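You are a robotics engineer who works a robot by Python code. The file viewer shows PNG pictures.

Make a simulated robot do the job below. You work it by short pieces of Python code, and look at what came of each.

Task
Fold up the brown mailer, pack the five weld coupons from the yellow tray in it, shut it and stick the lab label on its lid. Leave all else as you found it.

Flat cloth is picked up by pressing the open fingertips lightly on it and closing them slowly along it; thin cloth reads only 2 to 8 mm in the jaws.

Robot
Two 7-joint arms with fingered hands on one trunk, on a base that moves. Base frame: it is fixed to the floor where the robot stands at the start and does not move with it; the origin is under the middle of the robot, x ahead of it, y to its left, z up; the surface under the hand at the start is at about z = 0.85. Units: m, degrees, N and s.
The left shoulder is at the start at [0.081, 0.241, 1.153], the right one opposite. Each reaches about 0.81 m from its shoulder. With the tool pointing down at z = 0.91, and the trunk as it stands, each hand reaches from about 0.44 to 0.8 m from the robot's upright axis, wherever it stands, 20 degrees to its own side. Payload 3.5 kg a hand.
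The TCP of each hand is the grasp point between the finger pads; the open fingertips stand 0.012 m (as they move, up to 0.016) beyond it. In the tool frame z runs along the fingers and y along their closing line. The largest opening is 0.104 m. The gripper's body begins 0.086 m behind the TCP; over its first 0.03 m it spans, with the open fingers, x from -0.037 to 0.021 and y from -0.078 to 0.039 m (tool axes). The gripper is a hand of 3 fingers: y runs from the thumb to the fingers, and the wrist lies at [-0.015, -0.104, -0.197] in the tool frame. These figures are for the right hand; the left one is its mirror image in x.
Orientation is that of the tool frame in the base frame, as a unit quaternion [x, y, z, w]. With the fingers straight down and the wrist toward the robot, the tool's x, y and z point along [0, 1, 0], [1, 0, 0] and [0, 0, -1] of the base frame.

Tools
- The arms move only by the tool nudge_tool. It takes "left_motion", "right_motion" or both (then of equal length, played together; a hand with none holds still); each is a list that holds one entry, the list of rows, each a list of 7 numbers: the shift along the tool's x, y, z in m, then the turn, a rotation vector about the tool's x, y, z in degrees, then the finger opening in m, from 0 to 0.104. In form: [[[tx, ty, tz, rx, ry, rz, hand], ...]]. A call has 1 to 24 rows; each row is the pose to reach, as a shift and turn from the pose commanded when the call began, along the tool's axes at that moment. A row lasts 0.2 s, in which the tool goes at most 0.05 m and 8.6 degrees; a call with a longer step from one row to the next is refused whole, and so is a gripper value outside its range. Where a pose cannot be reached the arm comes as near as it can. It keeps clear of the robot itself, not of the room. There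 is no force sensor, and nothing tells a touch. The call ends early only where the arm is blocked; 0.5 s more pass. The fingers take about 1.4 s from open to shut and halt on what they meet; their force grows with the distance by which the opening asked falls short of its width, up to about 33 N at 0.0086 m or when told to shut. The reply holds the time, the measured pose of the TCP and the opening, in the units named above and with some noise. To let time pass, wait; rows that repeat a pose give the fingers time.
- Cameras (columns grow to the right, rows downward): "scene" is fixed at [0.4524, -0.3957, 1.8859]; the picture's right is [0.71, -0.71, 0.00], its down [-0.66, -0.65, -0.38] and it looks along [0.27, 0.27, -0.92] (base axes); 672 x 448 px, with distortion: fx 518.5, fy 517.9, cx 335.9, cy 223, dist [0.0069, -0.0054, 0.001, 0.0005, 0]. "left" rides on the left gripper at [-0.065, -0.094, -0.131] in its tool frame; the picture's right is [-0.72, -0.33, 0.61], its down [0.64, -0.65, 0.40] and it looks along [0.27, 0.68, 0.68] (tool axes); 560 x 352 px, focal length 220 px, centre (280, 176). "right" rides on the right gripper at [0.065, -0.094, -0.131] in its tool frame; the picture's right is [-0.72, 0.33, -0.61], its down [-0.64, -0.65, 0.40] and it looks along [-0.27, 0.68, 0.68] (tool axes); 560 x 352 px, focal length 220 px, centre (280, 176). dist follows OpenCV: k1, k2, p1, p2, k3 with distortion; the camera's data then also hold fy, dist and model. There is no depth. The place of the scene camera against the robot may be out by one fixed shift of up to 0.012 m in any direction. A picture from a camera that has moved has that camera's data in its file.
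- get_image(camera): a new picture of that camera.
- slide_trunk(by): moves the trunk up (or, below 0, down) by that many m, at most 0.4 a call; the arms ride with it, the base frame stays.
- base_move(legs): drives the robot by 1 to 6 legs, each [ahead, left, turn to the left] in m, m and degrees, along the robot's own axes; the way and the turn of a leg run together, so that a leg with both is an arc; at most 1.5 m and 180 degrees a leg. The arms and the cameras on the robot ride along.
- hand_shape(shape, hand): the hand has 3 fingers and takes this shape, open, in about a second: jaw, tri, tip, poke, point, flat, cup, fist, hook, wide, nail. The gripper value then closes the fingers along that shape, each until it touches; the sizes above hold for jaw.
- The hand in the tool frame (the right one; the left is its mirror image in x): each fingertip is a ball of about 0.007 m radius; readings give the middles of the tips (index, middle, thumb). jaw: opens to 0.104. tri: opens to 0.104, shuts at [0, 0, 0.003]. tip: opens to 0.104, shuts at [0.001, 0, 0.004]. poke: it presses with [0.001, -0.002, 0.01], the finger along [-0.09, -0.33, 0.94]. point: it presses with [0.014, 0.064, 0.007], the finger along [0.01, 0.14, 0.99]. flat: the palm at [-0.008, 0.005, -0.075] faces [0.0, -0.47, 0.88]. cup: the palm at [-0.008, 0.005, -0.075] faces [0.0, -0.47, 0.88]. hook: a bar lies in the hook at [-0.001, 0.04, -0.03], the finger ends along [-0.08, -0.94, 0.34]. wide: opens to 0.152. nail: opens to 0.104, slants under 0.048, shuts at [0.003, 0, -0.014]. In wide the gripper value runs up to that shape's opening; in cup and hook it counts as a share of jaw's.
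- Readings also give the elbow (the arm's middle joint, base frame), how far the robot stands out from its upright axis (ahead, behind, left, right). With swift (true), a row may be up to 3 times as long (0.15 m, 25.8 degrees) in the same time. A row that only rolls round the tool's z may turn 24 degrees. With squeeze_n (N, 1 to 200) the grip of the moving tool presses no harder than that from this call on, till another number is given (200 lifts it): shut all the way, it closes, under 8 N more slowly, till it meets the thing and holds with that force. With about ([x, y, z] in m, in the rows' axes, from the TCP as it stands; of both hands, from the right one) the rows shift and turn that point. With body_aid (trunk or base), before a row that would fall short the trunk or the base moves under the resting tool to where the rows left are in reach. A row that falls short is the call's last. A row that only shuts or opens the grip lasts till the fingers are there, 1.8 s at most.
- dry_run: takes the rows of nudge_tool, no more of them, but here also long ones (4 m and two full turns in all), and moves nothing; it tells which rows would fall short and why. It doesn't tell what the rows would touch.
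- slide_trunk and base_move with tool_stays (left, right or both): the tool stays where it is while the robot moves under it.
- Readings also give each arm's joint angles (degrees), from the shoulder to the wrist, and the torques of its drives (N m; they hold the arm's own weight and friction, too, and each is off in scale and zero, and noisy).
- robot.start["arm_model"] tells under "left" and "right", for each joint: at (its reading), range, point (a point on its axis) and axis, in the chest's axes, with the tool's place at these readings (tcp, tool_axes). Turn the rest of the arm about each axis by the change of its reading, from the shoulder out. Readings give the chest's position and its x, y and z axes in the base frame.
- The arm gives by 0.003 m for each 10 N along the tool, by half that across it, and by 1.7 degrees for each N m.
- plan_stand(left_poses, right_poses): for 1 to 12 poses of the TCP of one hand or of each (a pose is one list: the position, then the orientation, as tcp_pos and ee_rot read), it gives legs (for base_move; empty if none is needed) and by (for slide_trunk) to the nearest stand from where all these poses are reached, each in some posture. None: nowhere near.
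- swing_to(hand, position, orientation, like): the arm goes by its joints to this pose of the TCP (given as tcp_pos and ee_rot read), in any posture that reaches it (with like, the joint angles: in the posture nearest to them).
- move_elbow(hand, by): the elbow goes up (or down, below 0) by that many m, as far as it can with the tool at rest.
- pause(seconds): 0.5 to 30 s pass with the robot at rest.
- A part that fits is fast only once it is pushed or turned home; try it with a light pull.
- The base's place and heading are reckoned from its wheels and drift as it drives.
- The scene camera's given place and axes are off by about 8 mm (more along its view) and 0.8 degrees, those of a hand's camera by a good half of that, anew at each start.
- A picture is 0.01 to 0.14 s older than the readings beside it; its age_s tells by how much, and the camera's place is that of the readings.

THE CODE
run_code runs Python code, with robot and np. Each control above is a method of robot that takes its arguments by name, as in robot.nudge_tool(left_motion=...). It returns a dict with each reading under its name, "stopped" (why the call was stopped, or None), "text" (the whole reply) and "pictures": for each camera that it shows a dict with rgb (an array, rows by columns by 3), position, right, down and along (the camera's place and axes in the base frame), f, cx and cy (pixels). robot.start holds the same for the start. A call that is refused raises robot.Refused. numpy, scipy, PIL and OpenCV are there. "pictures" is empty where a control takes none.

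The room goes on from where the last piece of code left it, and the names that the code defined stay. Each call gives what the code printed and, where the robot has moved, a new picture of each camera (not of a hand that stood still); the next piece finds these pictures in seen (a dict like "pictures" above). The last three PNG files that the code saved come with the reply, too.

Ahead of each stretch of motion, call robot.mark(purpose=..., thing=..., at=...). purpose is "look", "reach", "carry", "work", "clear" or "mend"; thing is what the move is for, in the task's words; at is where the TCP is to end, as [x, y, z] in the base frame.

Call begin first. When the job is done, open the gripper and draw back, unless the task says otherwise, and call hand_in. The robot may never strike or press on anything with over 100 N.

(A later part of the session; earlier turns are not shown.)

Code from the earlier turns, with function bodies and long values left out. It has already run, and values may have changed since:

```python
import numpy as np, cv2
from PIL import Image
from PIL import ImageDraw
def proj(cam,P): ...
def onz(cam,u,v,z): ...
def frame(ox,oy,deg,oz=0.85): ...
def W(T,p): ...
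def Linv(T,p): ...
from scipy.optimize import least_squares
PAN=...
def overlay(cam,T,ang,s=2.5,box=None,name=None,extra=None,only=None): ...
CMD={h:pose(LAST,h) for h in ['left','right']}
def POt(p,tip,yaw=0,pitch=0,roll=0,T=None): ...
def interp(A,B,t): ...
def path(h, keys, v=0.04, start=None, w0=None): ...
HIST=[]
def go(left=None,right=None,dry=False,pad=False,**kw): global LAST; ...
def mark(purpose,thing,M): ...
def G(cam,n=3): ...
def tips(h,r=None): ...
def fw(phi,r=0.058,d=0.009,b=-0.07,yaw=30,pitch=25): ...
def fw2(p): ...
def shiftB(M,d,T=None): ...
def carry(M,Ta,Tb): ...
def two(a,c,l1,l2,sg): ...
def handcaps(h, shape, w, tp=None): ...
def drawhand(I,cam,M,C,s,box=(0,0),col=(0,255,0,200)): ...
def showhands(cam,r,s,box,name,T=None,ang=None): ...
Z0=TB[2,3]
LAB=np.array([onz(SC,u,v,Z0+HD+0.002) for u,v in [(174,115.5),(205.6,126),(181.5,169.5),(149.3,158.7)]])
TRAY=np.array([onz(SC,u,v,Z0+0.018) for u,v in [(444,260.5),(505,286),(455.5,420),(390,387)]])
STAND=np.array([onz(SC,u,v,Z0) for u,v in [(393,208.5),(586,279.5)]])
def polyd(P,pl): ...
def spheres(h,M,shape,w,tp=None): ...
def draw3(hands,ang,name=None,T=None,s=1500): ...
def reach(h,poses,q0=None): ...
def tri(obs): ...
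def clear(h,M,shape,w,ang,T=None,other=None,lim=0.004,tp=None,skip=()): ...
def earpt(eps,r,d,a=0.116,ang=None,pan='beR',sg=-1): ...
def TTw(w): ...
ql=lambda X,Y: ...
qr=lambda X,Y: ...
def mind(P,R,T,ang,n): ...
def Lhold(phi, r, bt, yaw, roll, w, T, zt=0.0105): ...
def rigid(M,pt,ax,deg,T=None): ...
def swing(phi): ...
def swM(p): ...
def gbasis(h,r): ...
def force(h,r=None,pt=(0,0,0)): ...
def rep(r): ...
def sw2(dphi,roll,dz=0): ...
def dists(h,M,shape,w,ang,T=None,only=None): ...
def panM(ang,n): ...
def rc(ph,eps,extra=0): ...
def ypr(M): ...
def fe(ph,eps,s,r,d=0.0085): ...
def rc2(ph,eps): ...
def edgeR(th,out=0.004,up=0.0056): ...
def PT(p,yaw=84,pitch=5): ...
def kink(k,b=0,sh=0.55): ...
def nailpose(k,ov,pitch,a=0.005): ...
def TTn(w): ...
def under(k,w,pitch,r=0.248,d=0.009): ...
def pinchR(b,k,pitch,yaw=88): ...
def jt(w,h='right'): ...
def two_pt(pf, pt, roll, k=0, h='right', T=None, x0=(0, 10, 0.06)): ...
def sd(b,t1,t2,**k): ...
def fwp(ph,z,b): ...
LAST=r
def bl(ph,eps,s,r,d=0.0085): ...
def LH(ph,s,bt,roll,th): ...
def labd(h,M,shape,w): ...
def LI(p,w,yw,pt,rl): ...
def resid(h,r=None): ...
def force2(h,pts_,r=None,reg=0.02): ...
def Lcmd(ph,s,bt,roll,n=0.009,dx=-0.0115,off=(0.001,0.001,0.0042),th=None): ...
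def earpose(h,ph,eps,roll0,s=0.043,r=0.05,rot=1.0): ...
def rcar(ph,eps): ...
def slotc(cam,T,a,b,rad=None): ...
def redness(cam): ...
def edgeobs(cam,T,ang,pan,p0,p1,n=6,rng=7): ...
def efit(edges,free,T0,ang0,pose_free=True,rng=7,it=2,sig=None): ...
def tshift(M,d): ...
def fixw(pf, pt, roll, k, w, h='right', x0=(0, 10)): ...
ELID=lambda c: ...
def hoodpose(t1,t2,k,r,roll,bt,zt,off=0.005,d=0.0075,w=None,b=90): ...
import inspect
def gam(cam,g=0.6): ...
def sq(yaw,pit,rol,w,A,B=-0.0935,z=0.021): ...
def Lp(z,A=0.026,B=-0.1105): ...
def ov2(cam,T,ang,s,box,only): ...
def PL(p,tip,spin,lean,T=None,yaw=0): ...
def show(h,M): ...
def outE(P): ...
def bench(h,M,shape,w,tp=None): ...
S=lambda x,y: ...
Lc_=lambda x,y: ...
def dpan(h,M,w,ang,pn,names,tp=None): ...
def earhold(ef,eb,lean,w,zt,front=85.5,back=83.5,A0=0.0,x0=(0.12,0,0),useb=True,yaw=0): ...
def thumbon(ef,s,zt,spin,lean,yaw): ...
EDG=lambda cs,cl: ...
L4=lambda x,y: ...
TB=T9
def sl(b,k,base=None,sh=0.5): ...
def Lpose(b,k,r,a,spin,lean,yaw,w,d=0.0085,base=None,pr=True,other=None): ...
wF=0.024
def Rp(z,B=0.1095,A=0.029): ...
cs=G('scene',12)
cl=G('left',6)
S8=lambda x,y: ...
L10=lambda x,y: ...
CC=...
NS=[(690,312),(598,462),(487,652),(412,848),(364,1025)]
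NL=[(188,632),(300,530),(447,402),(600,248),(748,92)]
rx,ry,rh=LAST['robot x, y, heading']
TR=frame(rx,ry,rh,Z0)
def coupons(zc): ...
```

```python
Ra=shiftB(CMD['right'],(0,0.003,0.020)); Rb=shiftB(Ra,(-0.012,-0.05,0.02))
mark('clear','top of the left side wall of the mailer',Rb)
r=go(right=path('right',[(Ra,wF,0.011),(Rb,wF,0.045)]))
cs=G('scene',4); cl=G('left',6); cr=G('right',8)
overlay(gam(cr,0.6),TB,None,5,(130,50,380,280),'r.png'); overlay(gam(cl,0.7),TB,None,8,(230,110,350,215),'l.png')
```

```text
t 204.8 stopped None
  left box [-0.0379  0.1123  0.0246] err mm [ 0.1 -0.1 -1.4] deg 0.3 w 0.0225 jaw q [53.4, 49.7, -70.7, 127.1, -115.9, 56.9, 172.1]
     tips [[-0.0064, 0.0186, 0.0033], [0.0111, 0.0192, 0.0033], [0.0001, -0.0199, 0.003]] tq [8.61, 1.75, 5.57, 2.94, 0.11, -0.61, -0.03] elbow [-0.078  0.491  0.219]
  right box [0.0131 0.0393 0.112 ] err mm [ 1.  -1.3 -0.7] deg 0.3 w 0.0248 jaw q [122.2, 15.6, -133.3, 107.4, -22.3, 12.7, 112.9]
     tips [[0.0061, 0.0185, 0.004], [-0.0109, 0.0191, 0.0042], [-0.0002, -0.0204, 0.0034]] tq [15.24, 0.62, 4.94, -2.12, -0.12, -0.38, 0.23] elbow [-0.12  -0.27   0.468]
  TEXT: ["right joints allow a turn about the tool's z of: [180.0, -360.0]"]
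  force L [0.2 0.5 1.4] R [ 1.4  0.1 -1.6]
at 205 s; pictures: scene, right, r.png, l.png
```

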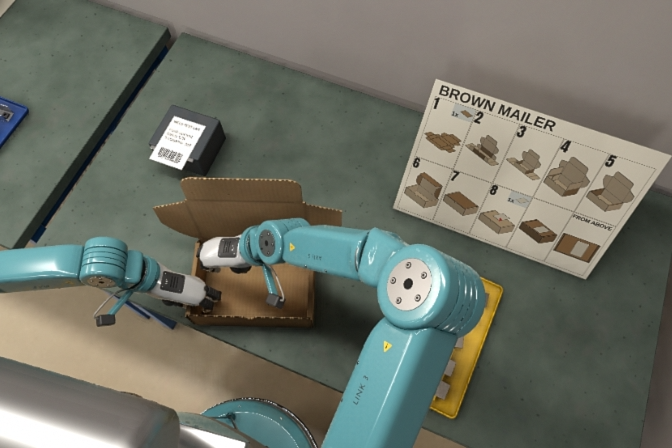

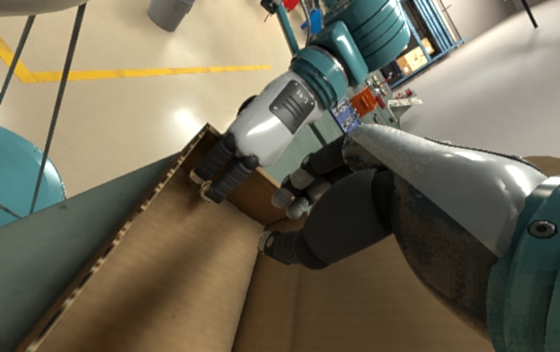

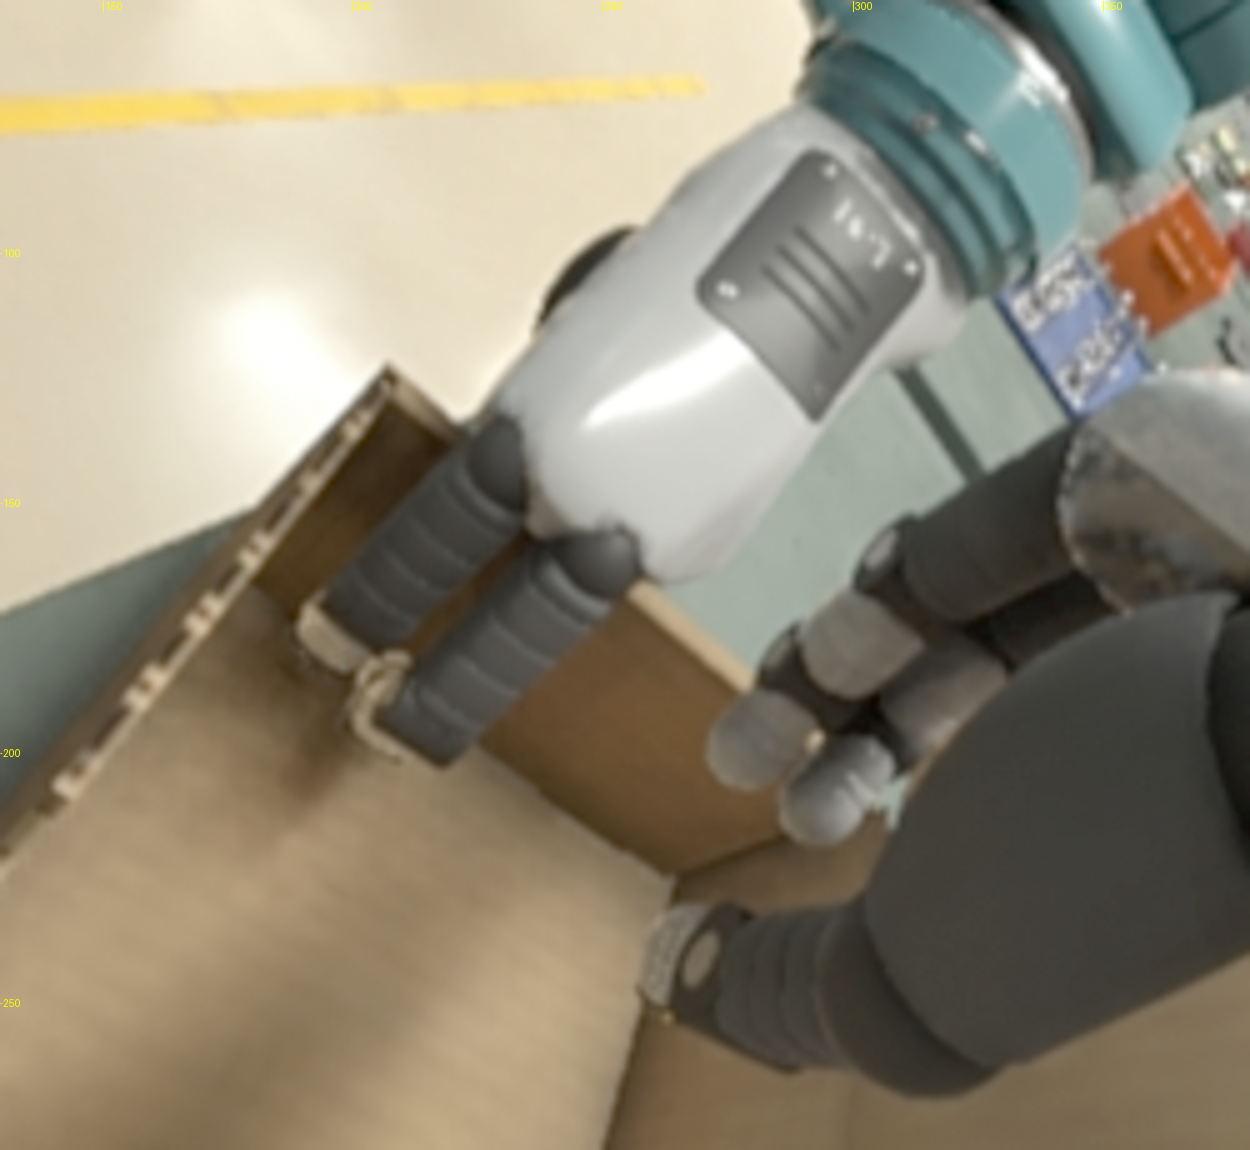

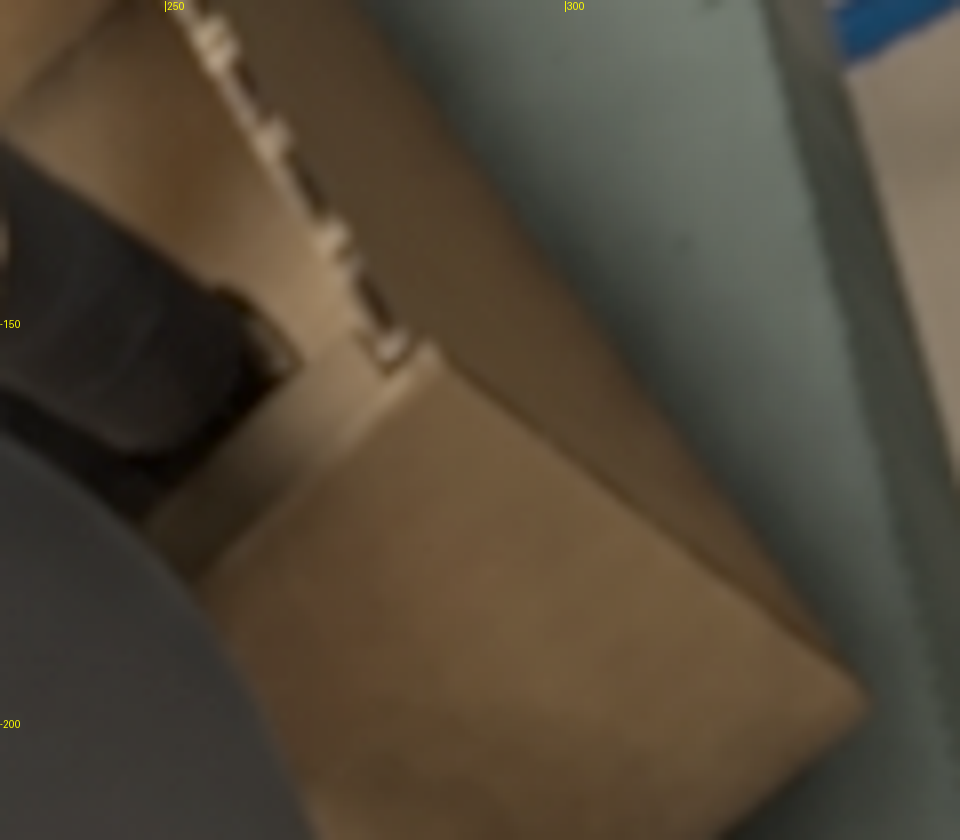

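```python
CP=coupons(0.013)
AO=dict(front=91,back=84,lid=-1.7,feR=90,beR=90,feL=90,beL=90,outR=90,stR=90,inR=91,outL=90,stL=90,inL=91)
TG=TR@frame(0.470,-0.010,1.5,0)
L0=CMD['left'].copy(); L1=TG@np.linalg.inv(TB)@L0
pL=[(L0,0.008),(L0,0.0),(L0,0.0)]+[(interp(L0,L1,t),0.0) for t in (0.06,0.18,0.34,0.5,0.66,0.82,0.94,1.0)]
GT=np.array([-0.0015,0,0.0035]); wC=0.029
def cgrasp(C,dz): return POt((0,0,0.0065+dz),GT,90,0,0,T=C)
Rm=POt((0.42,-0.22,0.125),GT,92,0,0,T=TR)
pR=path('right',[(Rm,wC,0.048),(cgrasp(CP[0],0.05),wC,0.045)])
for i,(M,w) in enumerate(pR):
    T=pL[min(i,len(pL)-1)][0]@np.linalg.inv(L0)@TB
    print(np.round(Linv(TR,M[:3,3]),3),clear('right',M,'jaw',w,AO,T=T,lim=0.02))
r=go(left=pL,right=pR,pad=True,dry=True)
print(*show('right',cgrasp(CP[0],0)))
```

```text
[ 0.4938 -0.4369  0.013 ] len 0.0699 wid 0.0283 dir 83.7
[ 0.4503 -0.4205  0.013 ] len 0.0692 wid 0.0294 dir 75.5
[ 0.3968 -0.4001  0.013 ] len 0.0702 wid 0.0296 dir 93.5
[ 0.3473 -0.3902  0.013 ] len 0.0696 wid 0.0296 dir 77.8
[ 0.3039 -0.3859  0.013 ] len 0.0697 wid 0.0294 dir 74.8
[ 0.405 -0.011  0.115] 
[ 0.408 -0.053  0.118] 
[ 0.411 -0.095  0.121] 
[ 0.413 -0.136  0.123] 
[ 0.416 -0.178  0.126] 
[ 0.419 -0.22   0.128] 
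[ 0.431 -0.256  0.119] 
[ 0.443 -0.292  0.11 ] 
[ 0.455 -0.328  0.101] 
[ 0.468 -0.365  0.092] 
[ 0.48  -0.401  0.082] 
[ 0.492 -0.437  0.073] 
12 rows; every row is in reach
left fingertips at the last pose, as now bent (base frame): [[0.507, 0.014, 0.871], [0.521, 0.024, 0.871], [0.49, 0.05, 0.872]]
right fingertips at the last pose, as now bent (base frame): [[0.828, -0.374, 0.92], [0.843, -0.367, 0.92], [0.85, -0.407, 0.921]]
[79, 57, -89, 50, -50, 77, 78] err 0 0 mg 38 wrist [-0.011, -0.539, 0.22] elb [-0.253, -0.425, 0.302]
at 205 s; pictures: scene
```

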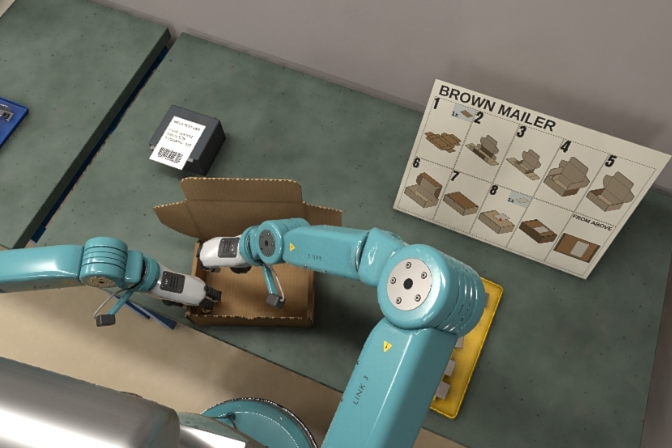

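```python
mark('reach','first weld coupon',pR[-1][0])
r=go(left=pL,right=pR,pad=True,squeeze_n=25)
cs=G('scene',4); cl=G('left',3); cr=G('right',8)
overlay(cs,TG,AO,4,(130,110,400,350),'s.png')
def ovc(cam,Cs,s,box,name,g=0.8):
    I=overlay(gam(cam,g),TB,None,s,box); D=ImageDraw.Draw(I,'RGBA'); cv=lambda uv:((uv[0]-box[0]+0.5)*s-0.5,(uv[1]-box[1]+0.5)*s-0.5)
    for C in Cs:
        for a,b,z,col in [(0.015,0.035,0,(255,0,0,170)),(0.007,0.007,0.005,(0,255,255,200))]:
            uv=proj(cam,W(C,[(a,b,z),(-a,b,z),(-a,-b,z),(a,-b,z),(a,b,z)])); D.line([cv(p) for p in uv],fill=col)
    if name: I.save(name)
    return I
ovc(cr,CP,5,(80,100,380,350),'r.png')
```

```text
t 208.1 stopped None
  left box [0.0527 0.1047 0.0233] err mm [ 0.5  0.3 -2.7] deg 0.2 w 0.0037 jaw q [61.1, 41.8, -68.5, 102.5, -94.1, 61.2, 141.5]
     tips [[-0.0069, 0.0068, 0.0044], [0.0116, 0.0095, 0.0049], [0.0009, -0.0095, 0.0035]] tq [10.58, 1.65, 6.36, 2.41, 0.34, -0.45, 0.02] elbow [-0.045  0.451  0.226]
  right box [ 0.0085 -0.4341  0.0743] err mm [2.2 1.5 1.3] deg 0.2 w 0.0287 jaw q [100.5, 58.4, -118.4, 55.7, -35.0, 74.5, 77.8]
     tips [[0.0063, 0.0213, 0.0038], [-0.012, 0.0215, 0.0041], [-0.0003, -0.0225, 0.0033]] tq [15.32, 0.01, 4.96, -1.18, 0.2, 0.15, 0.32] elbow [-0.253 -0.428  0.354]
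  TEXT: ["left joints allow a turn about the tool's z of: [330.0, -20.0]", "right joints allow a turn about the tool's z of: [60.0, -40.0]"]
  force L [-0.1 -0.   0.1] R [-0.1 -1.2  0.2]
at 208 s; pictures: scene, right, left, s.png, r.png
```

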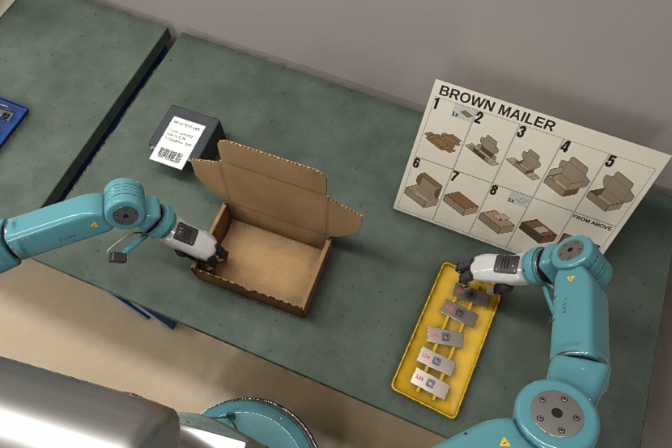

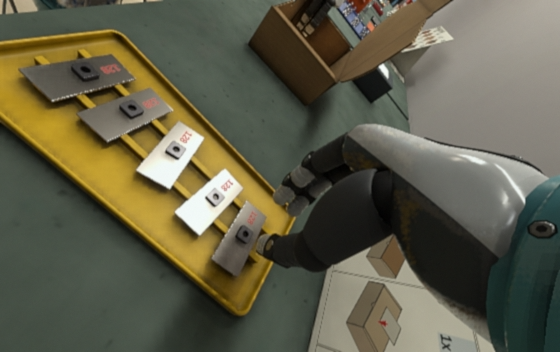

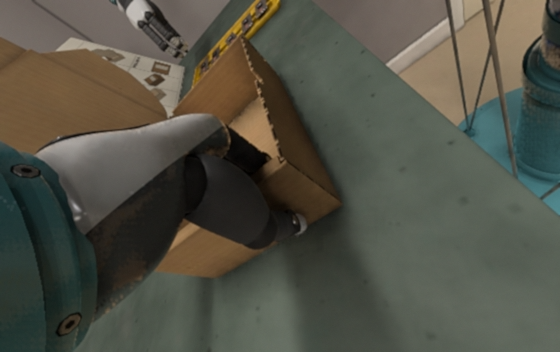

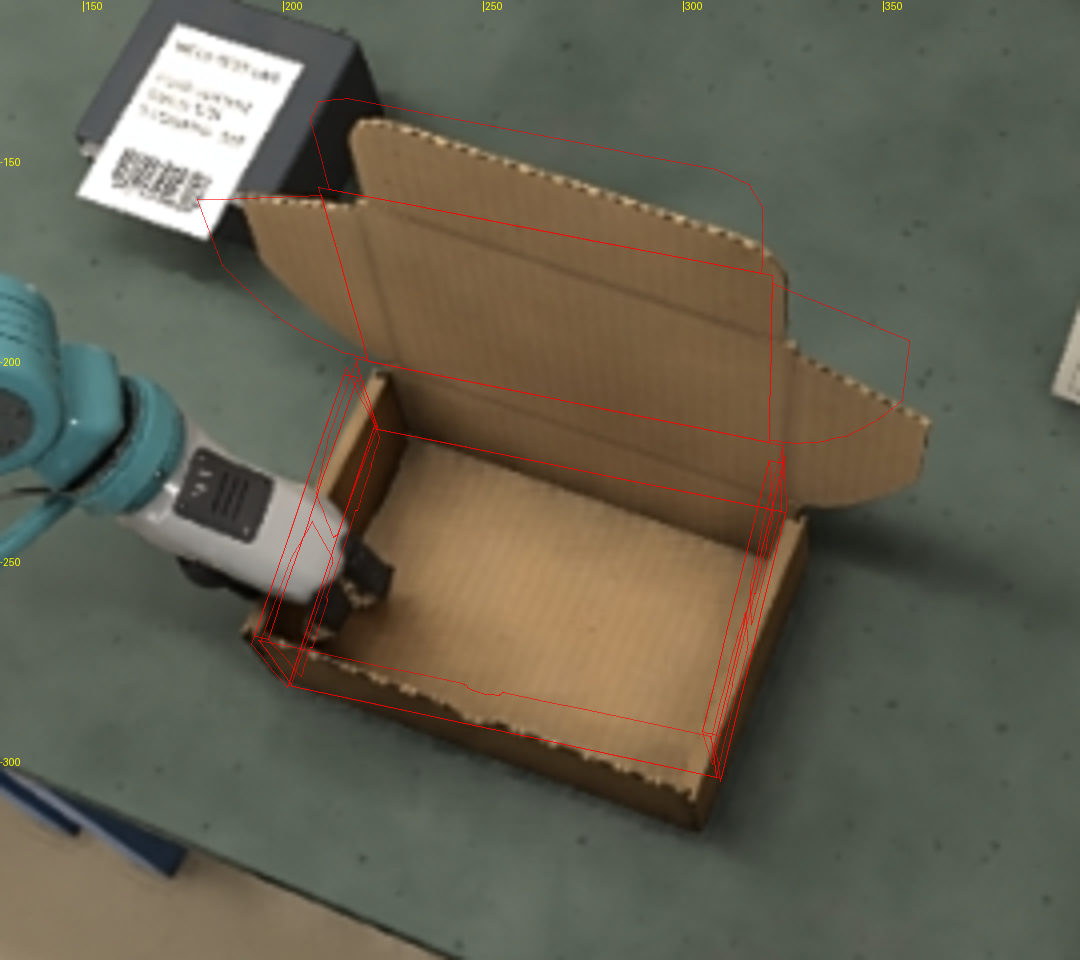

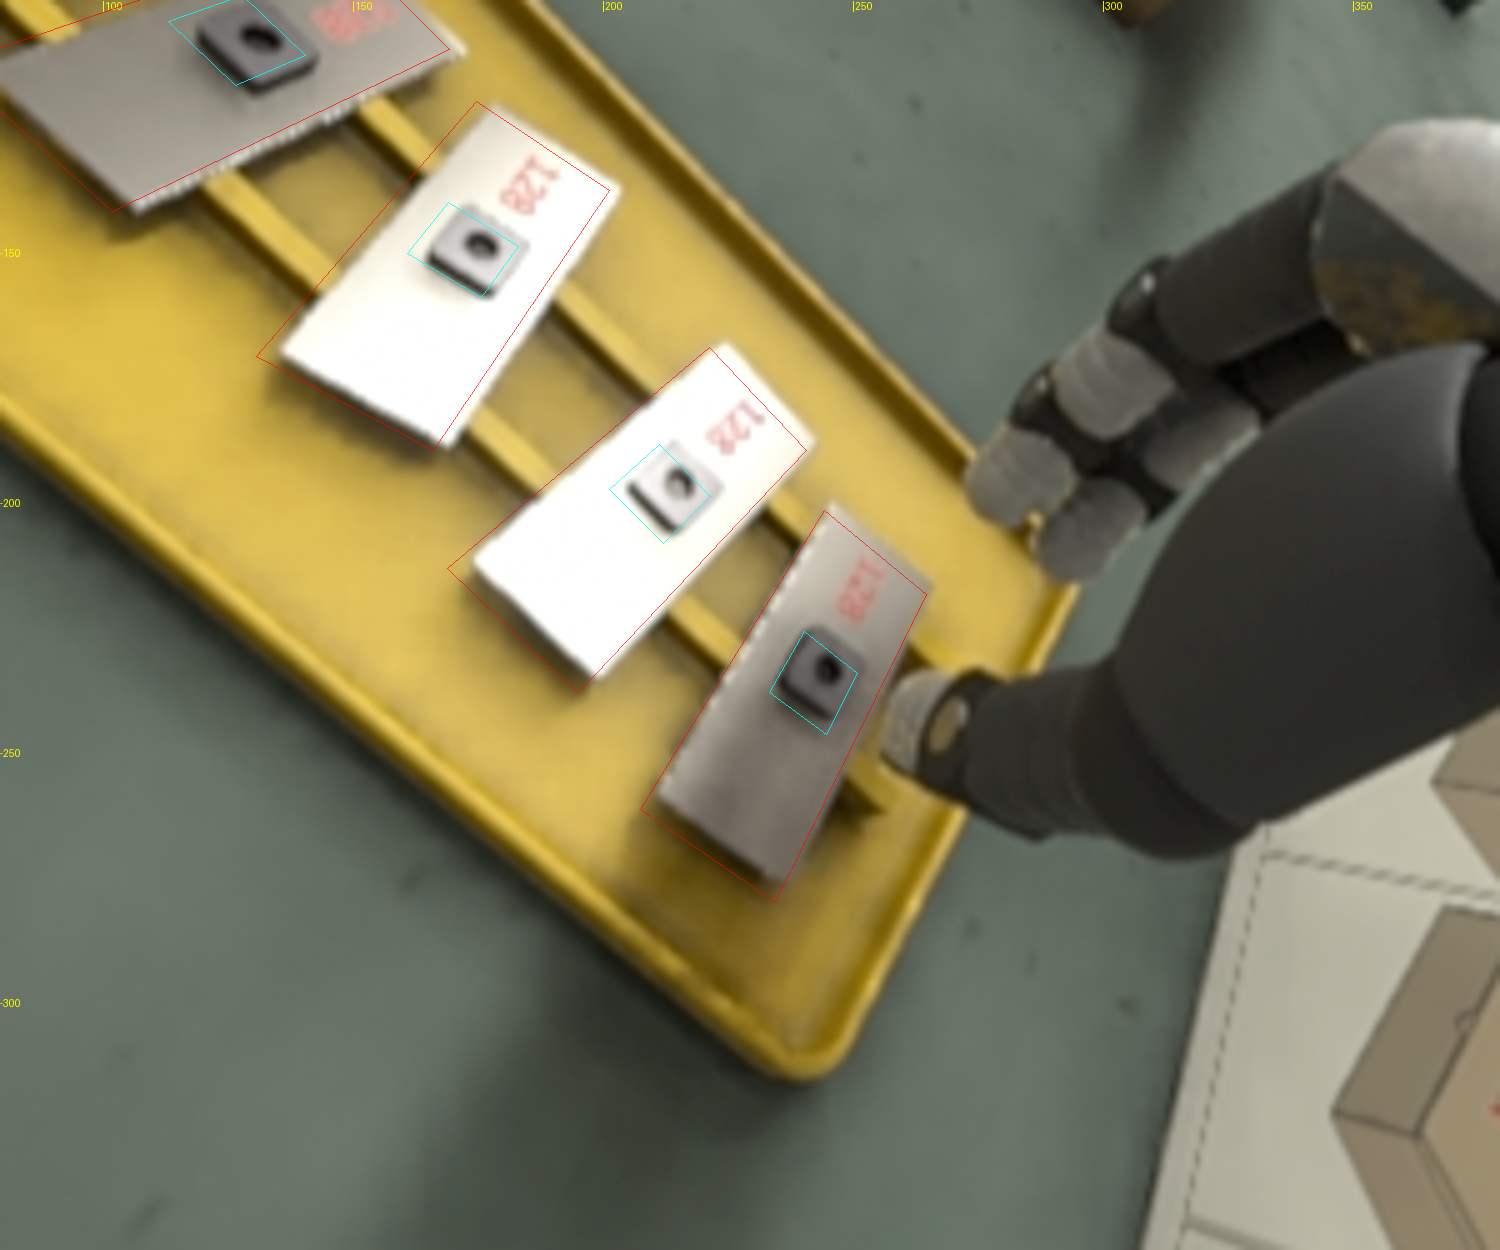

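```python
ovc(cr,[],5,(0,10,240,190),'r.png',1.0)
R5=lambda x,y:(80+x/5-0.4,100+y/5-0.4)
```

```text
at 208 s; pictures: r.png
```

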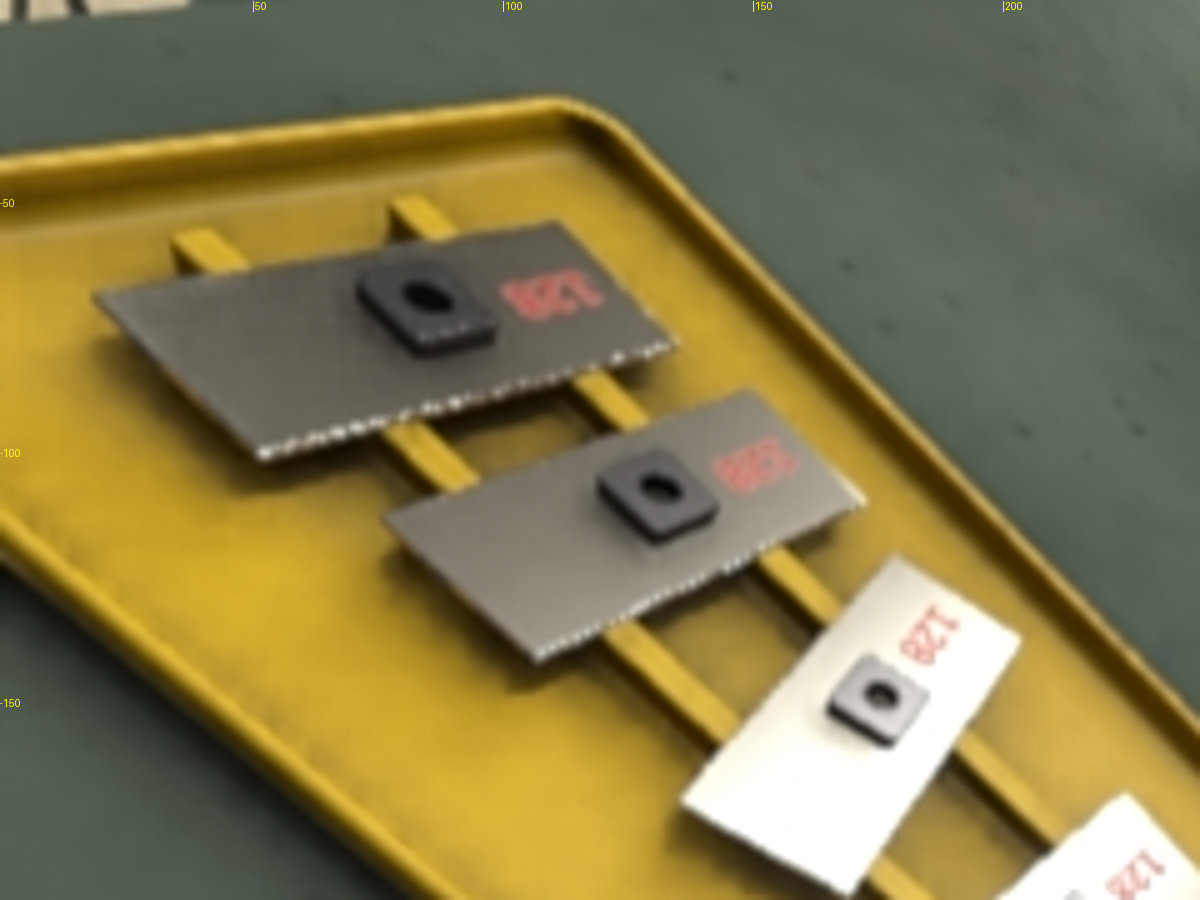

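```python
cs=G('scene',6); cl=G('left',4); cr=G('right',4)
Pv=np.eye(4); Pv[:2,3]=(-0.039,0.112)
T0=TG@Pv@frame(0,0,-7,0)@np.linalg.inv(Pv)
print(Linv(TR,T0[:3,3]), T0[2,3], Z0)
overlay(gam(cs,0.8),T0,AO,3,(130,100,430,370),'a.png')
print(PAN['duL'],PAN['duR'],PAN['tuck'],PAN['lid'],PAN['front'])
Image.fromarray(np.asarray(cs['rgb'])).resize((1344,896),Image.BICUBIC).save('b.png')
Image.fromarray(np.asarray(cl['rgb'])).resize((1120,704),Image.BICUBIC).save('c.png')
```

```text
[ 0.45616727 -0.01428164  0.        ] 0.8513247655986199 0.8513247655986199
('lid', (0, 0.105), (1, 0, 0), [(0.149, 0.105), (0.151, 0.118), (0.158, 0.132), (0.17, 0.146), (0.19, 0.159), (0.21, 0.169), (0.262, 0.169), (0.285, 0.105)]) ('lid', (0, -0.105), (-1, 0, 0), [(0.149, -0.105), (0.151, -0.118), (0.158, -0.132), (0.17, -0.146), (0.19, -0.159), (0.21, -0.169), (0.262, -0.169), (0.285, -0.105)]) ('lid', (0.291, 0), (0, -1, 0), [(0.291, -0.1), (0.291, 0.1), (0.339, 0.1), (0.353, 0.094), (0.359, 0.08), (0.359, -0.08), (0.353, -0.094), (0.339, -0.1)]) ('back', (0.147, 0), (0, -1, 0), [(0.147, -0.105), (0.147, 0.105), (0.291, 0.105), (0.291, -0.105)]) ('base', (-0.074, 0), (0, 1, 0), [(-0.074, -0.112), (-0.074, 0.112), (-0.147, 0.112), (-0.147, 0.01), (-0.14, 0.007), (-0.137, 0), (-0.14, -0.007), (-0.147, -0.01), (-0.147, -0.112)])
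at 208 s; pictures: a.png, b.png, c.png
```

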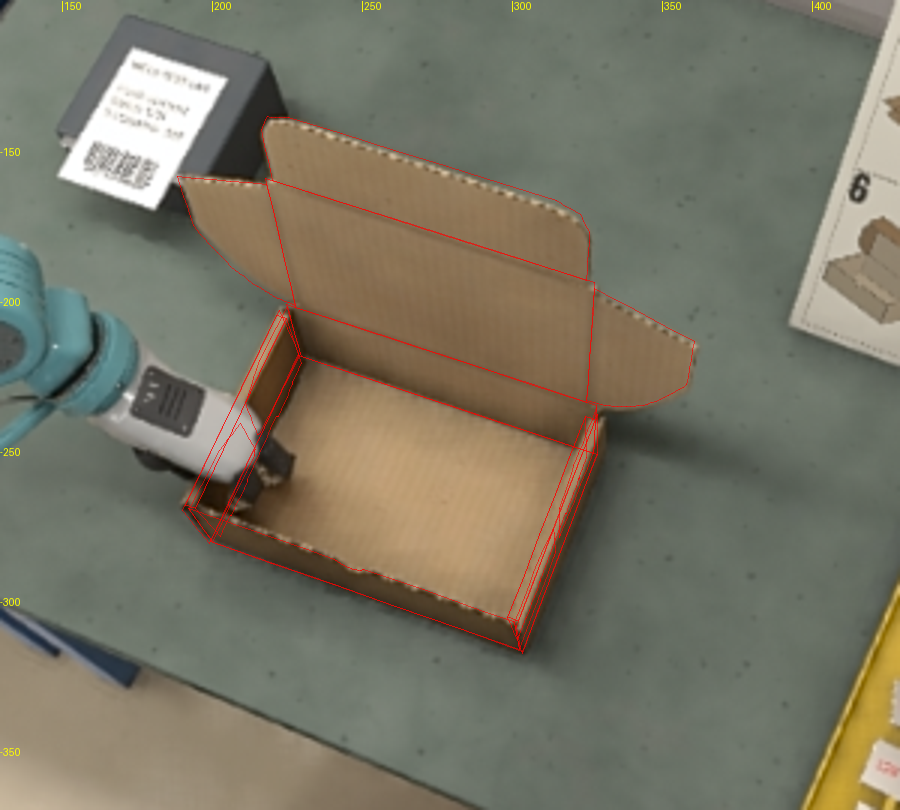

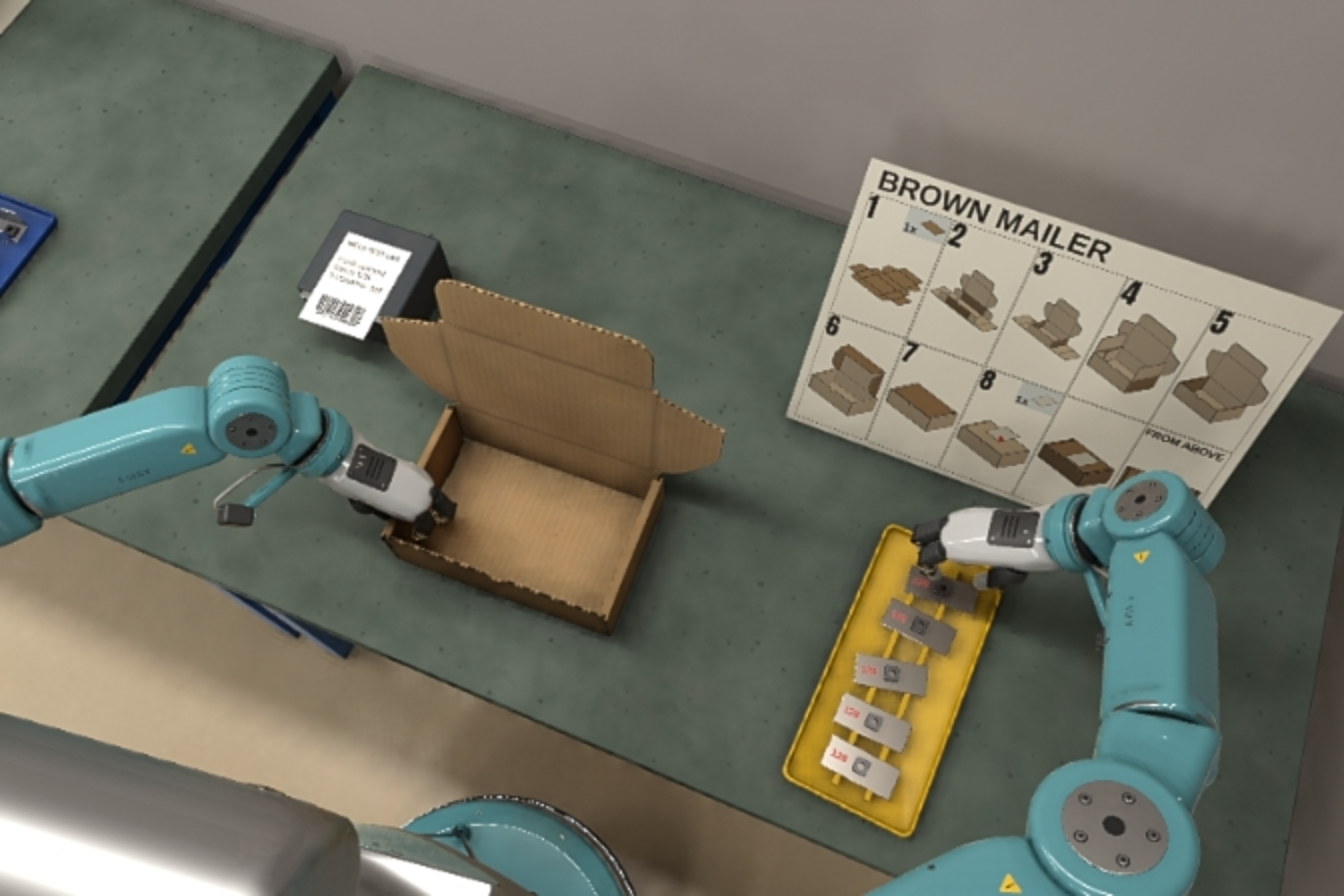

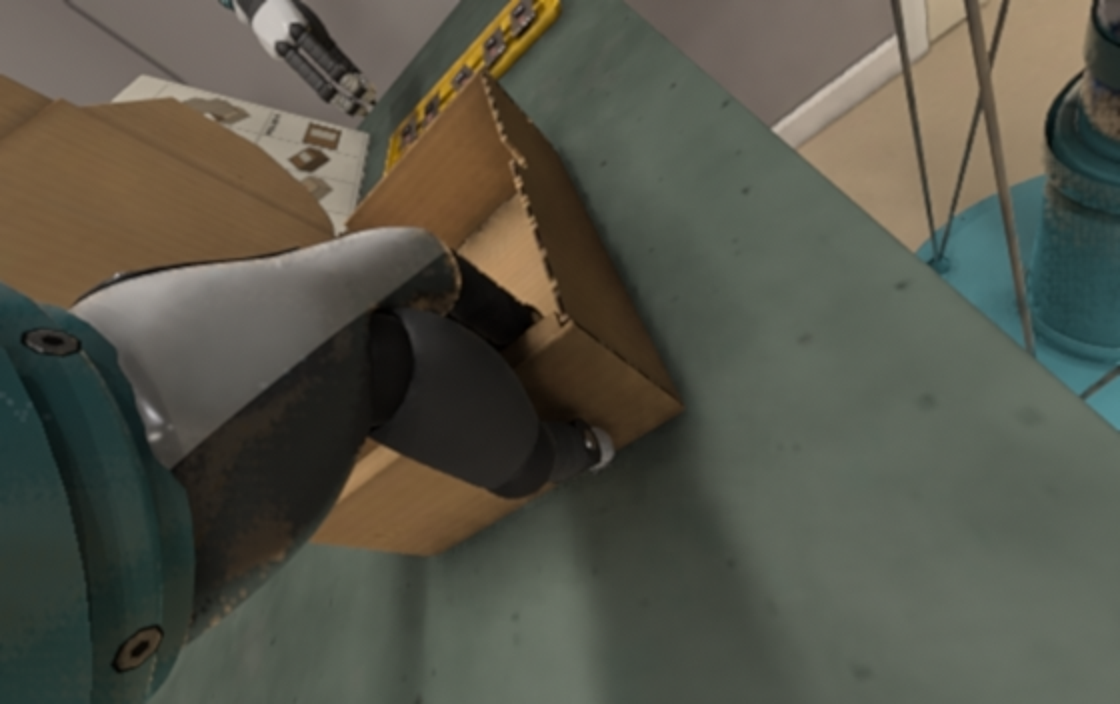

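```python
ed=ELID(cs)+[(cs,'front',(-0.147,-0.1),(-0.147,-0.02)),(cs,'front',(-0.147,0.02),(-0.147,0.1))]
T1,a1=efit(ELID(cs)+[(cs,'front',(-0.074,-0.1),(-0.074,0.1))],['lid'],T0,AO,rng=4)
print(Linv(TR,T1[:3,3]),np.degrees(np.arctan2(T1[1,0],T1[0,0]))-rh)
overlay(gam(cs,0.8),T1,a1,3,(130,100,430,370),'a.png')
overlay(gam(cl,0.8),T1,a1,2,None,'b.png')
ovc(cr,CP,2.4,(0,0,560,352),'c.png')
print(R5, CC)
```

```text
n 36 shift [ 1.85 -0.59 -0.9 ] {'lid': np.float64(-0.3)} rms 0.22
[ 0.45795034 -0.01504396  0.        ] -6.399917121120804
<function <lambda> at 0x7efe9ec080e0> [[(566, 220), (835, 313), (812, 417), (541, 323)], [(492, 350), (749, 483), (706, 585), (448, 456)], [(346, 573), (632, 624), (622, 745), (334, 692)], [(300, 728), (569, 860), (523, 971), (251, 842)], [(255, 897), (521, 1047), (473, 1161), (201, 1012)]]
at 208 s; pictures: a.png, b.png, c.png
```

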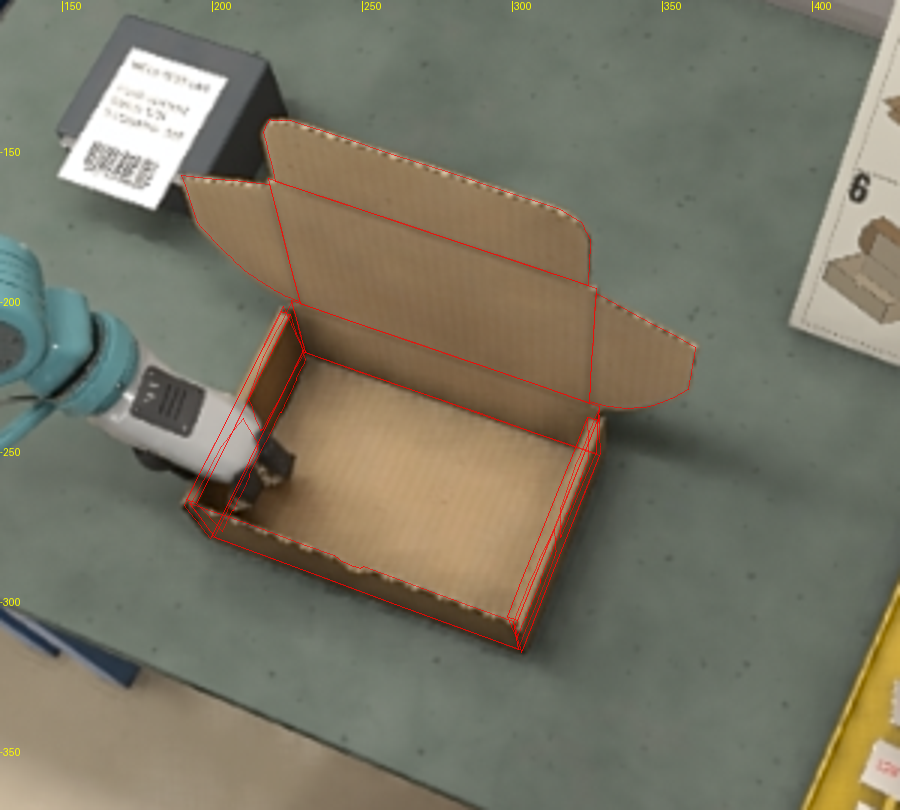

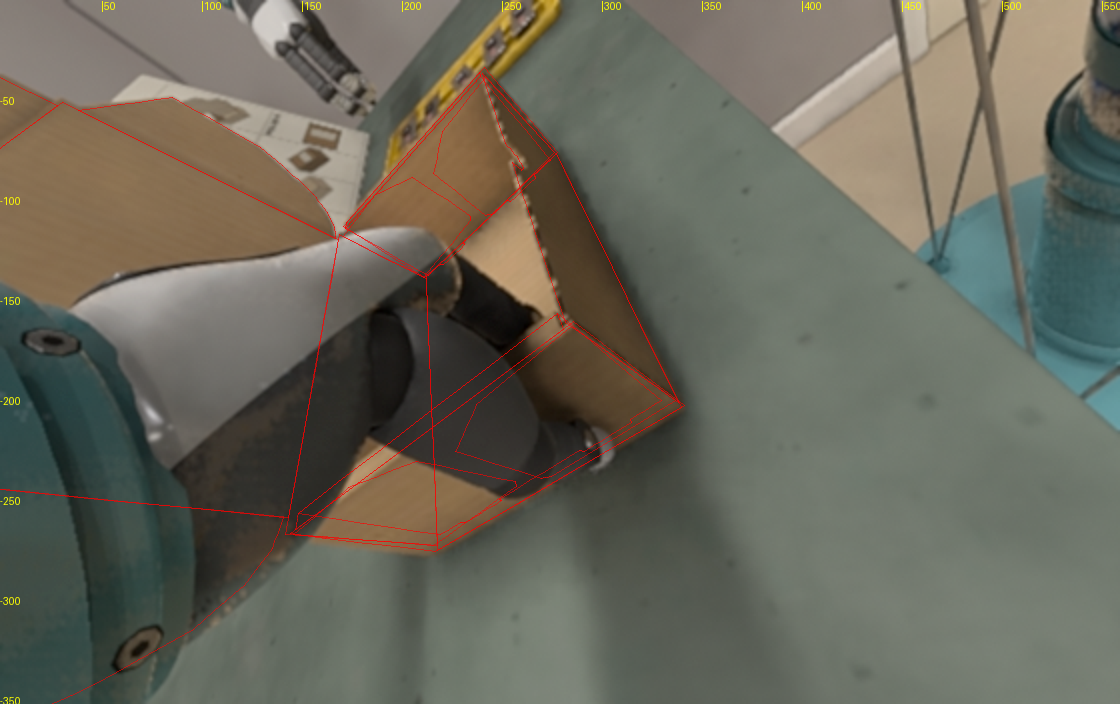

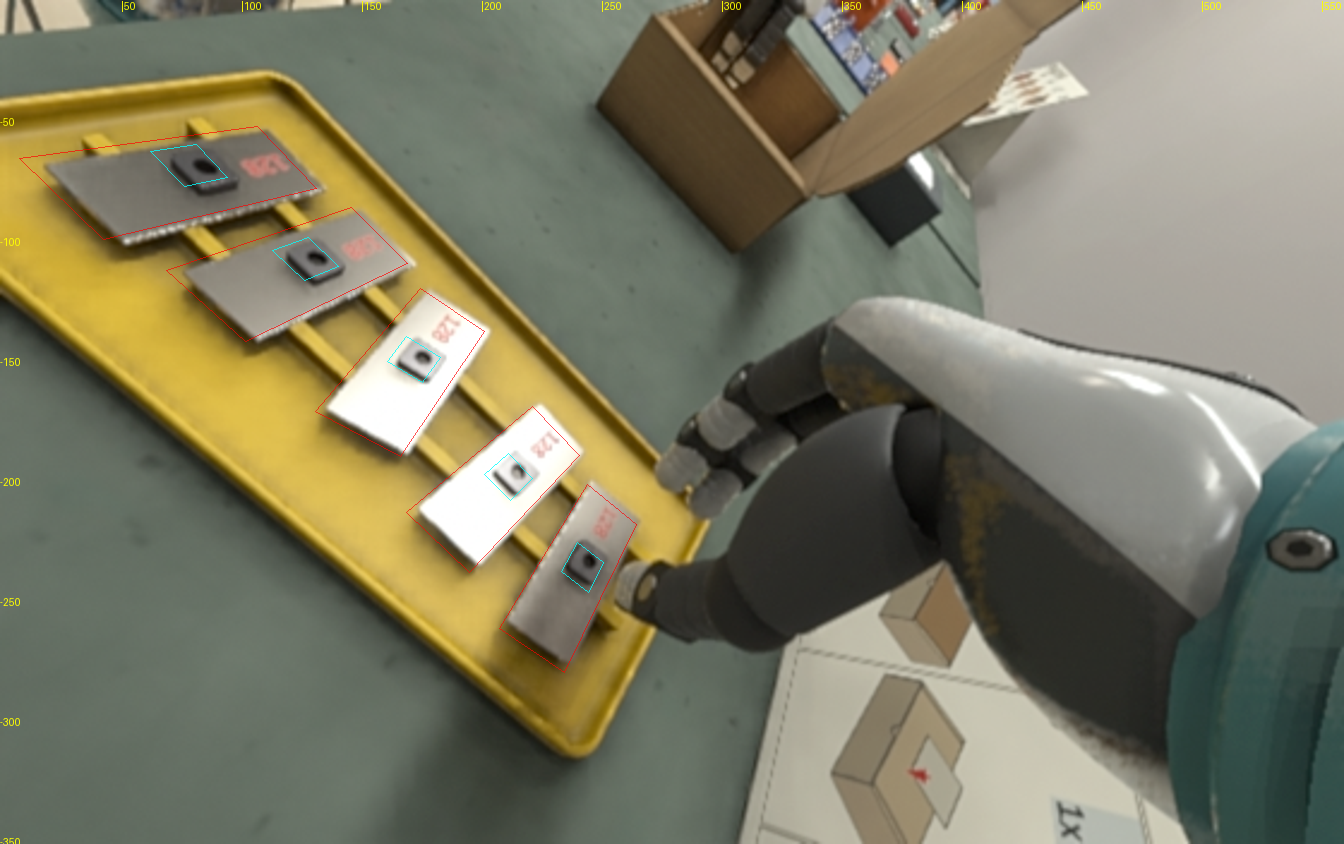

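```python
TB=T1; AO=dict(a1)
RC=[[R5(*p) for p in c] for c in [[(932,585),(777,881),(657,795),(830,502)],[(815,440),(595,679),(472,563),(726,342)],[(622,188),(447,447),(280,352),(494,103)]]]
RC+=[[(x/5-0.4,10+y/5-0.4) for x,y in c] for c in [[(868,500),(538,660),(384,519),(750,388)],[(681,345),(261,459),(92,293),(556,221)]]]
print(np.round(RC,1).tolist())
for i in range(5):
    for z in (0.013,0.015):
        P=np.array([onz(cr,*p,Z0+z) for p in RC[i]]); Q=Linv(CP[i],P)
        print(i+1,z,np.round(Q[:,:2]*1000,1).tolist(),np.round(Q.mean(0)*1000,1))
def cfit(sig=0.002):
    def f(x):
        o=[]
        for i in range(5):
            C=CP[i]@frame(x[3*i]/1000,x[3*i+1]/1000,x[3*i+2],x[15]/1000)
            a,b=x[16]/2000,x[17]/2000
            P=W(C,[(a,b,0),(a,-b,0),(-a,-b,0),(-a,b,0)])
            o.append((proj(cr,P)-np.array(RC[i])).ravel())
            o.append((proj(cs,P+np.r_[x[18:20]/1000,0])-np.array([S8(*p) for p in CC[i]])).ravel()*2)
        o.append(x[18:20]/1000/sig)
        return np.concatenate(o)
    so=least_squares(f,np.r_[np.zeros(16),29.5,70,0,0]); print(np.round(so.x,1),np.sqrt(np.mean(so.fun**2))); return so.x
xc=cfit(); xc0=cfit(0.0001)
```

```text
[[[266.0, 216.6], [235.0, 275.8], [211.0, 258.6], [245.6, 200.0]], [[242.6, 187.6], [198.6, 235.4], [174.0, 212.2], [224.8, 168.0]], [[204.0, 137.2], [169.0, 189.0], [135.6, 170.0], [178.4, 120.2]], [[173.2, 109.6], [107.2, 141.6], [76.4, 113.4], [149.6, 87.2]], [[135.8, 78.6], [51.8, 101.4], [18.0, 68.2], [110.8, 53.8]]]
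1 0.013 [[15.1, 37.8], [13.3, -31.9], [-13.9, -31.5], [-14.8, 37.5]] [-0.  3.  0.]
1 0.015 [[14.3, 36.4], [12.5, -32.6], [-14.4, -32.2], [-15.4, 36.2]] [-0.8  1.9  2. ]
2 0.013 [[14.7, 38.5], [15.5, -31.3], [-13.1, -31.5], [-13.7, 39.2]] [0.9 3.7 0. ]
2 0.015 [[14.5, 37.0], [15.3, -32.1], [-13.1, -32.4], [-13.6, 37.6]] [0.8 2.6 2. ]
3 0.013 [[16.8, 37.5], [16.4, -33.3], [-12.9, -32.4], [-12.5, 37.3]] [2.  2.3 0. ]
3 0.015 [[16.7, 35.8], [16.4, -34.2], [-12.7, -33.3], [-12.2, 35.7]] [2.1 1.  2. ]
4 0.013 [[16.6, 38.2], [16.5, -32.1], [-12.6, -31.8], [-12.8, 37.1]] [1.9 2.9 0. ]
4 0.015 [[17.4, 36.6], [17.3, -33.0], [-11.5, -32.7], [-11.7, 35.5]] [2.9 1.6 2. ]
5 0.013 [[16.4, 38.4], [18.1, -31.6], [-12.0, -31.5], [-12.9, 36.8]] [2.4 3.  0. ]
5 0.015 [[17.7, 36.9], [19.4, -32.4], [-10.4, -32.2], [-11.3, 35.3]] [3.8 1.9 2. ]
[ 1.1  4.  -0.   0.9  4.4  0.4  1.9  3.6 -0.2  0.8  4.1 -0.   0.7  4.2  0.8 -2.1 29.4 70.   1.2 -4.2] 0.5157213974008432
[-0.4  1.4 -0.   0.4  1.6  0.4  1.2  0.9 -0.1  1.6  1.5  0.2  2.2  2.   1.1  1.2 29.  68.9 -0.1 -0.3] 1.323352627987681
at 208 s; pictures: none, as the robot has not moved
```

```python
CP0=[c.copy() for c in CP]
xm=0.7*xc+0.3*xc0
CP=[CP0[i]@frame(xm[3*i]/1000,xm[3*i+1]/1000,xm[3*i+2],xm[15]/1000) for i in range(5)]
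print('GT',GT,'z',CP[0][2,3]-Z0)
# tips vs opening in history (jaw)
seenw={}
for r in HIST:
    for h in ('left','right'):
        try:
            w=r[h+'_opening'] if h+'_opening' in r else None
        except Exception: w=None
print([k for k in LAST.keys()])
```

```text
GT [-0.0015  0.      0.0035] z 0.011866116812747185
['stopped', 'text', 'clock', 'left_tcp_pos', 'left_ee_rot', 'left_gripper_width', 'left_shape', 'left_fingertips', 'left_joint angles', 'left_joint torques', 'left_elbow', 'right_tcp_pos', 'right_ee_rot', 'right_gripper_width', 'right_shape', 'right_fingertips', 'right_joint angles', 'right_joint torques', 'right_elbow', "left joints allow a turn about the tool's z of", "right joints allow a turn about the tool's z of", 'trunk travel left (down, up)', 'robot x, y, heading', 'stands out', 'chest position', 'chest axes', 'pictures']
at 208 s; pictures: none, as the robot has not moved
```

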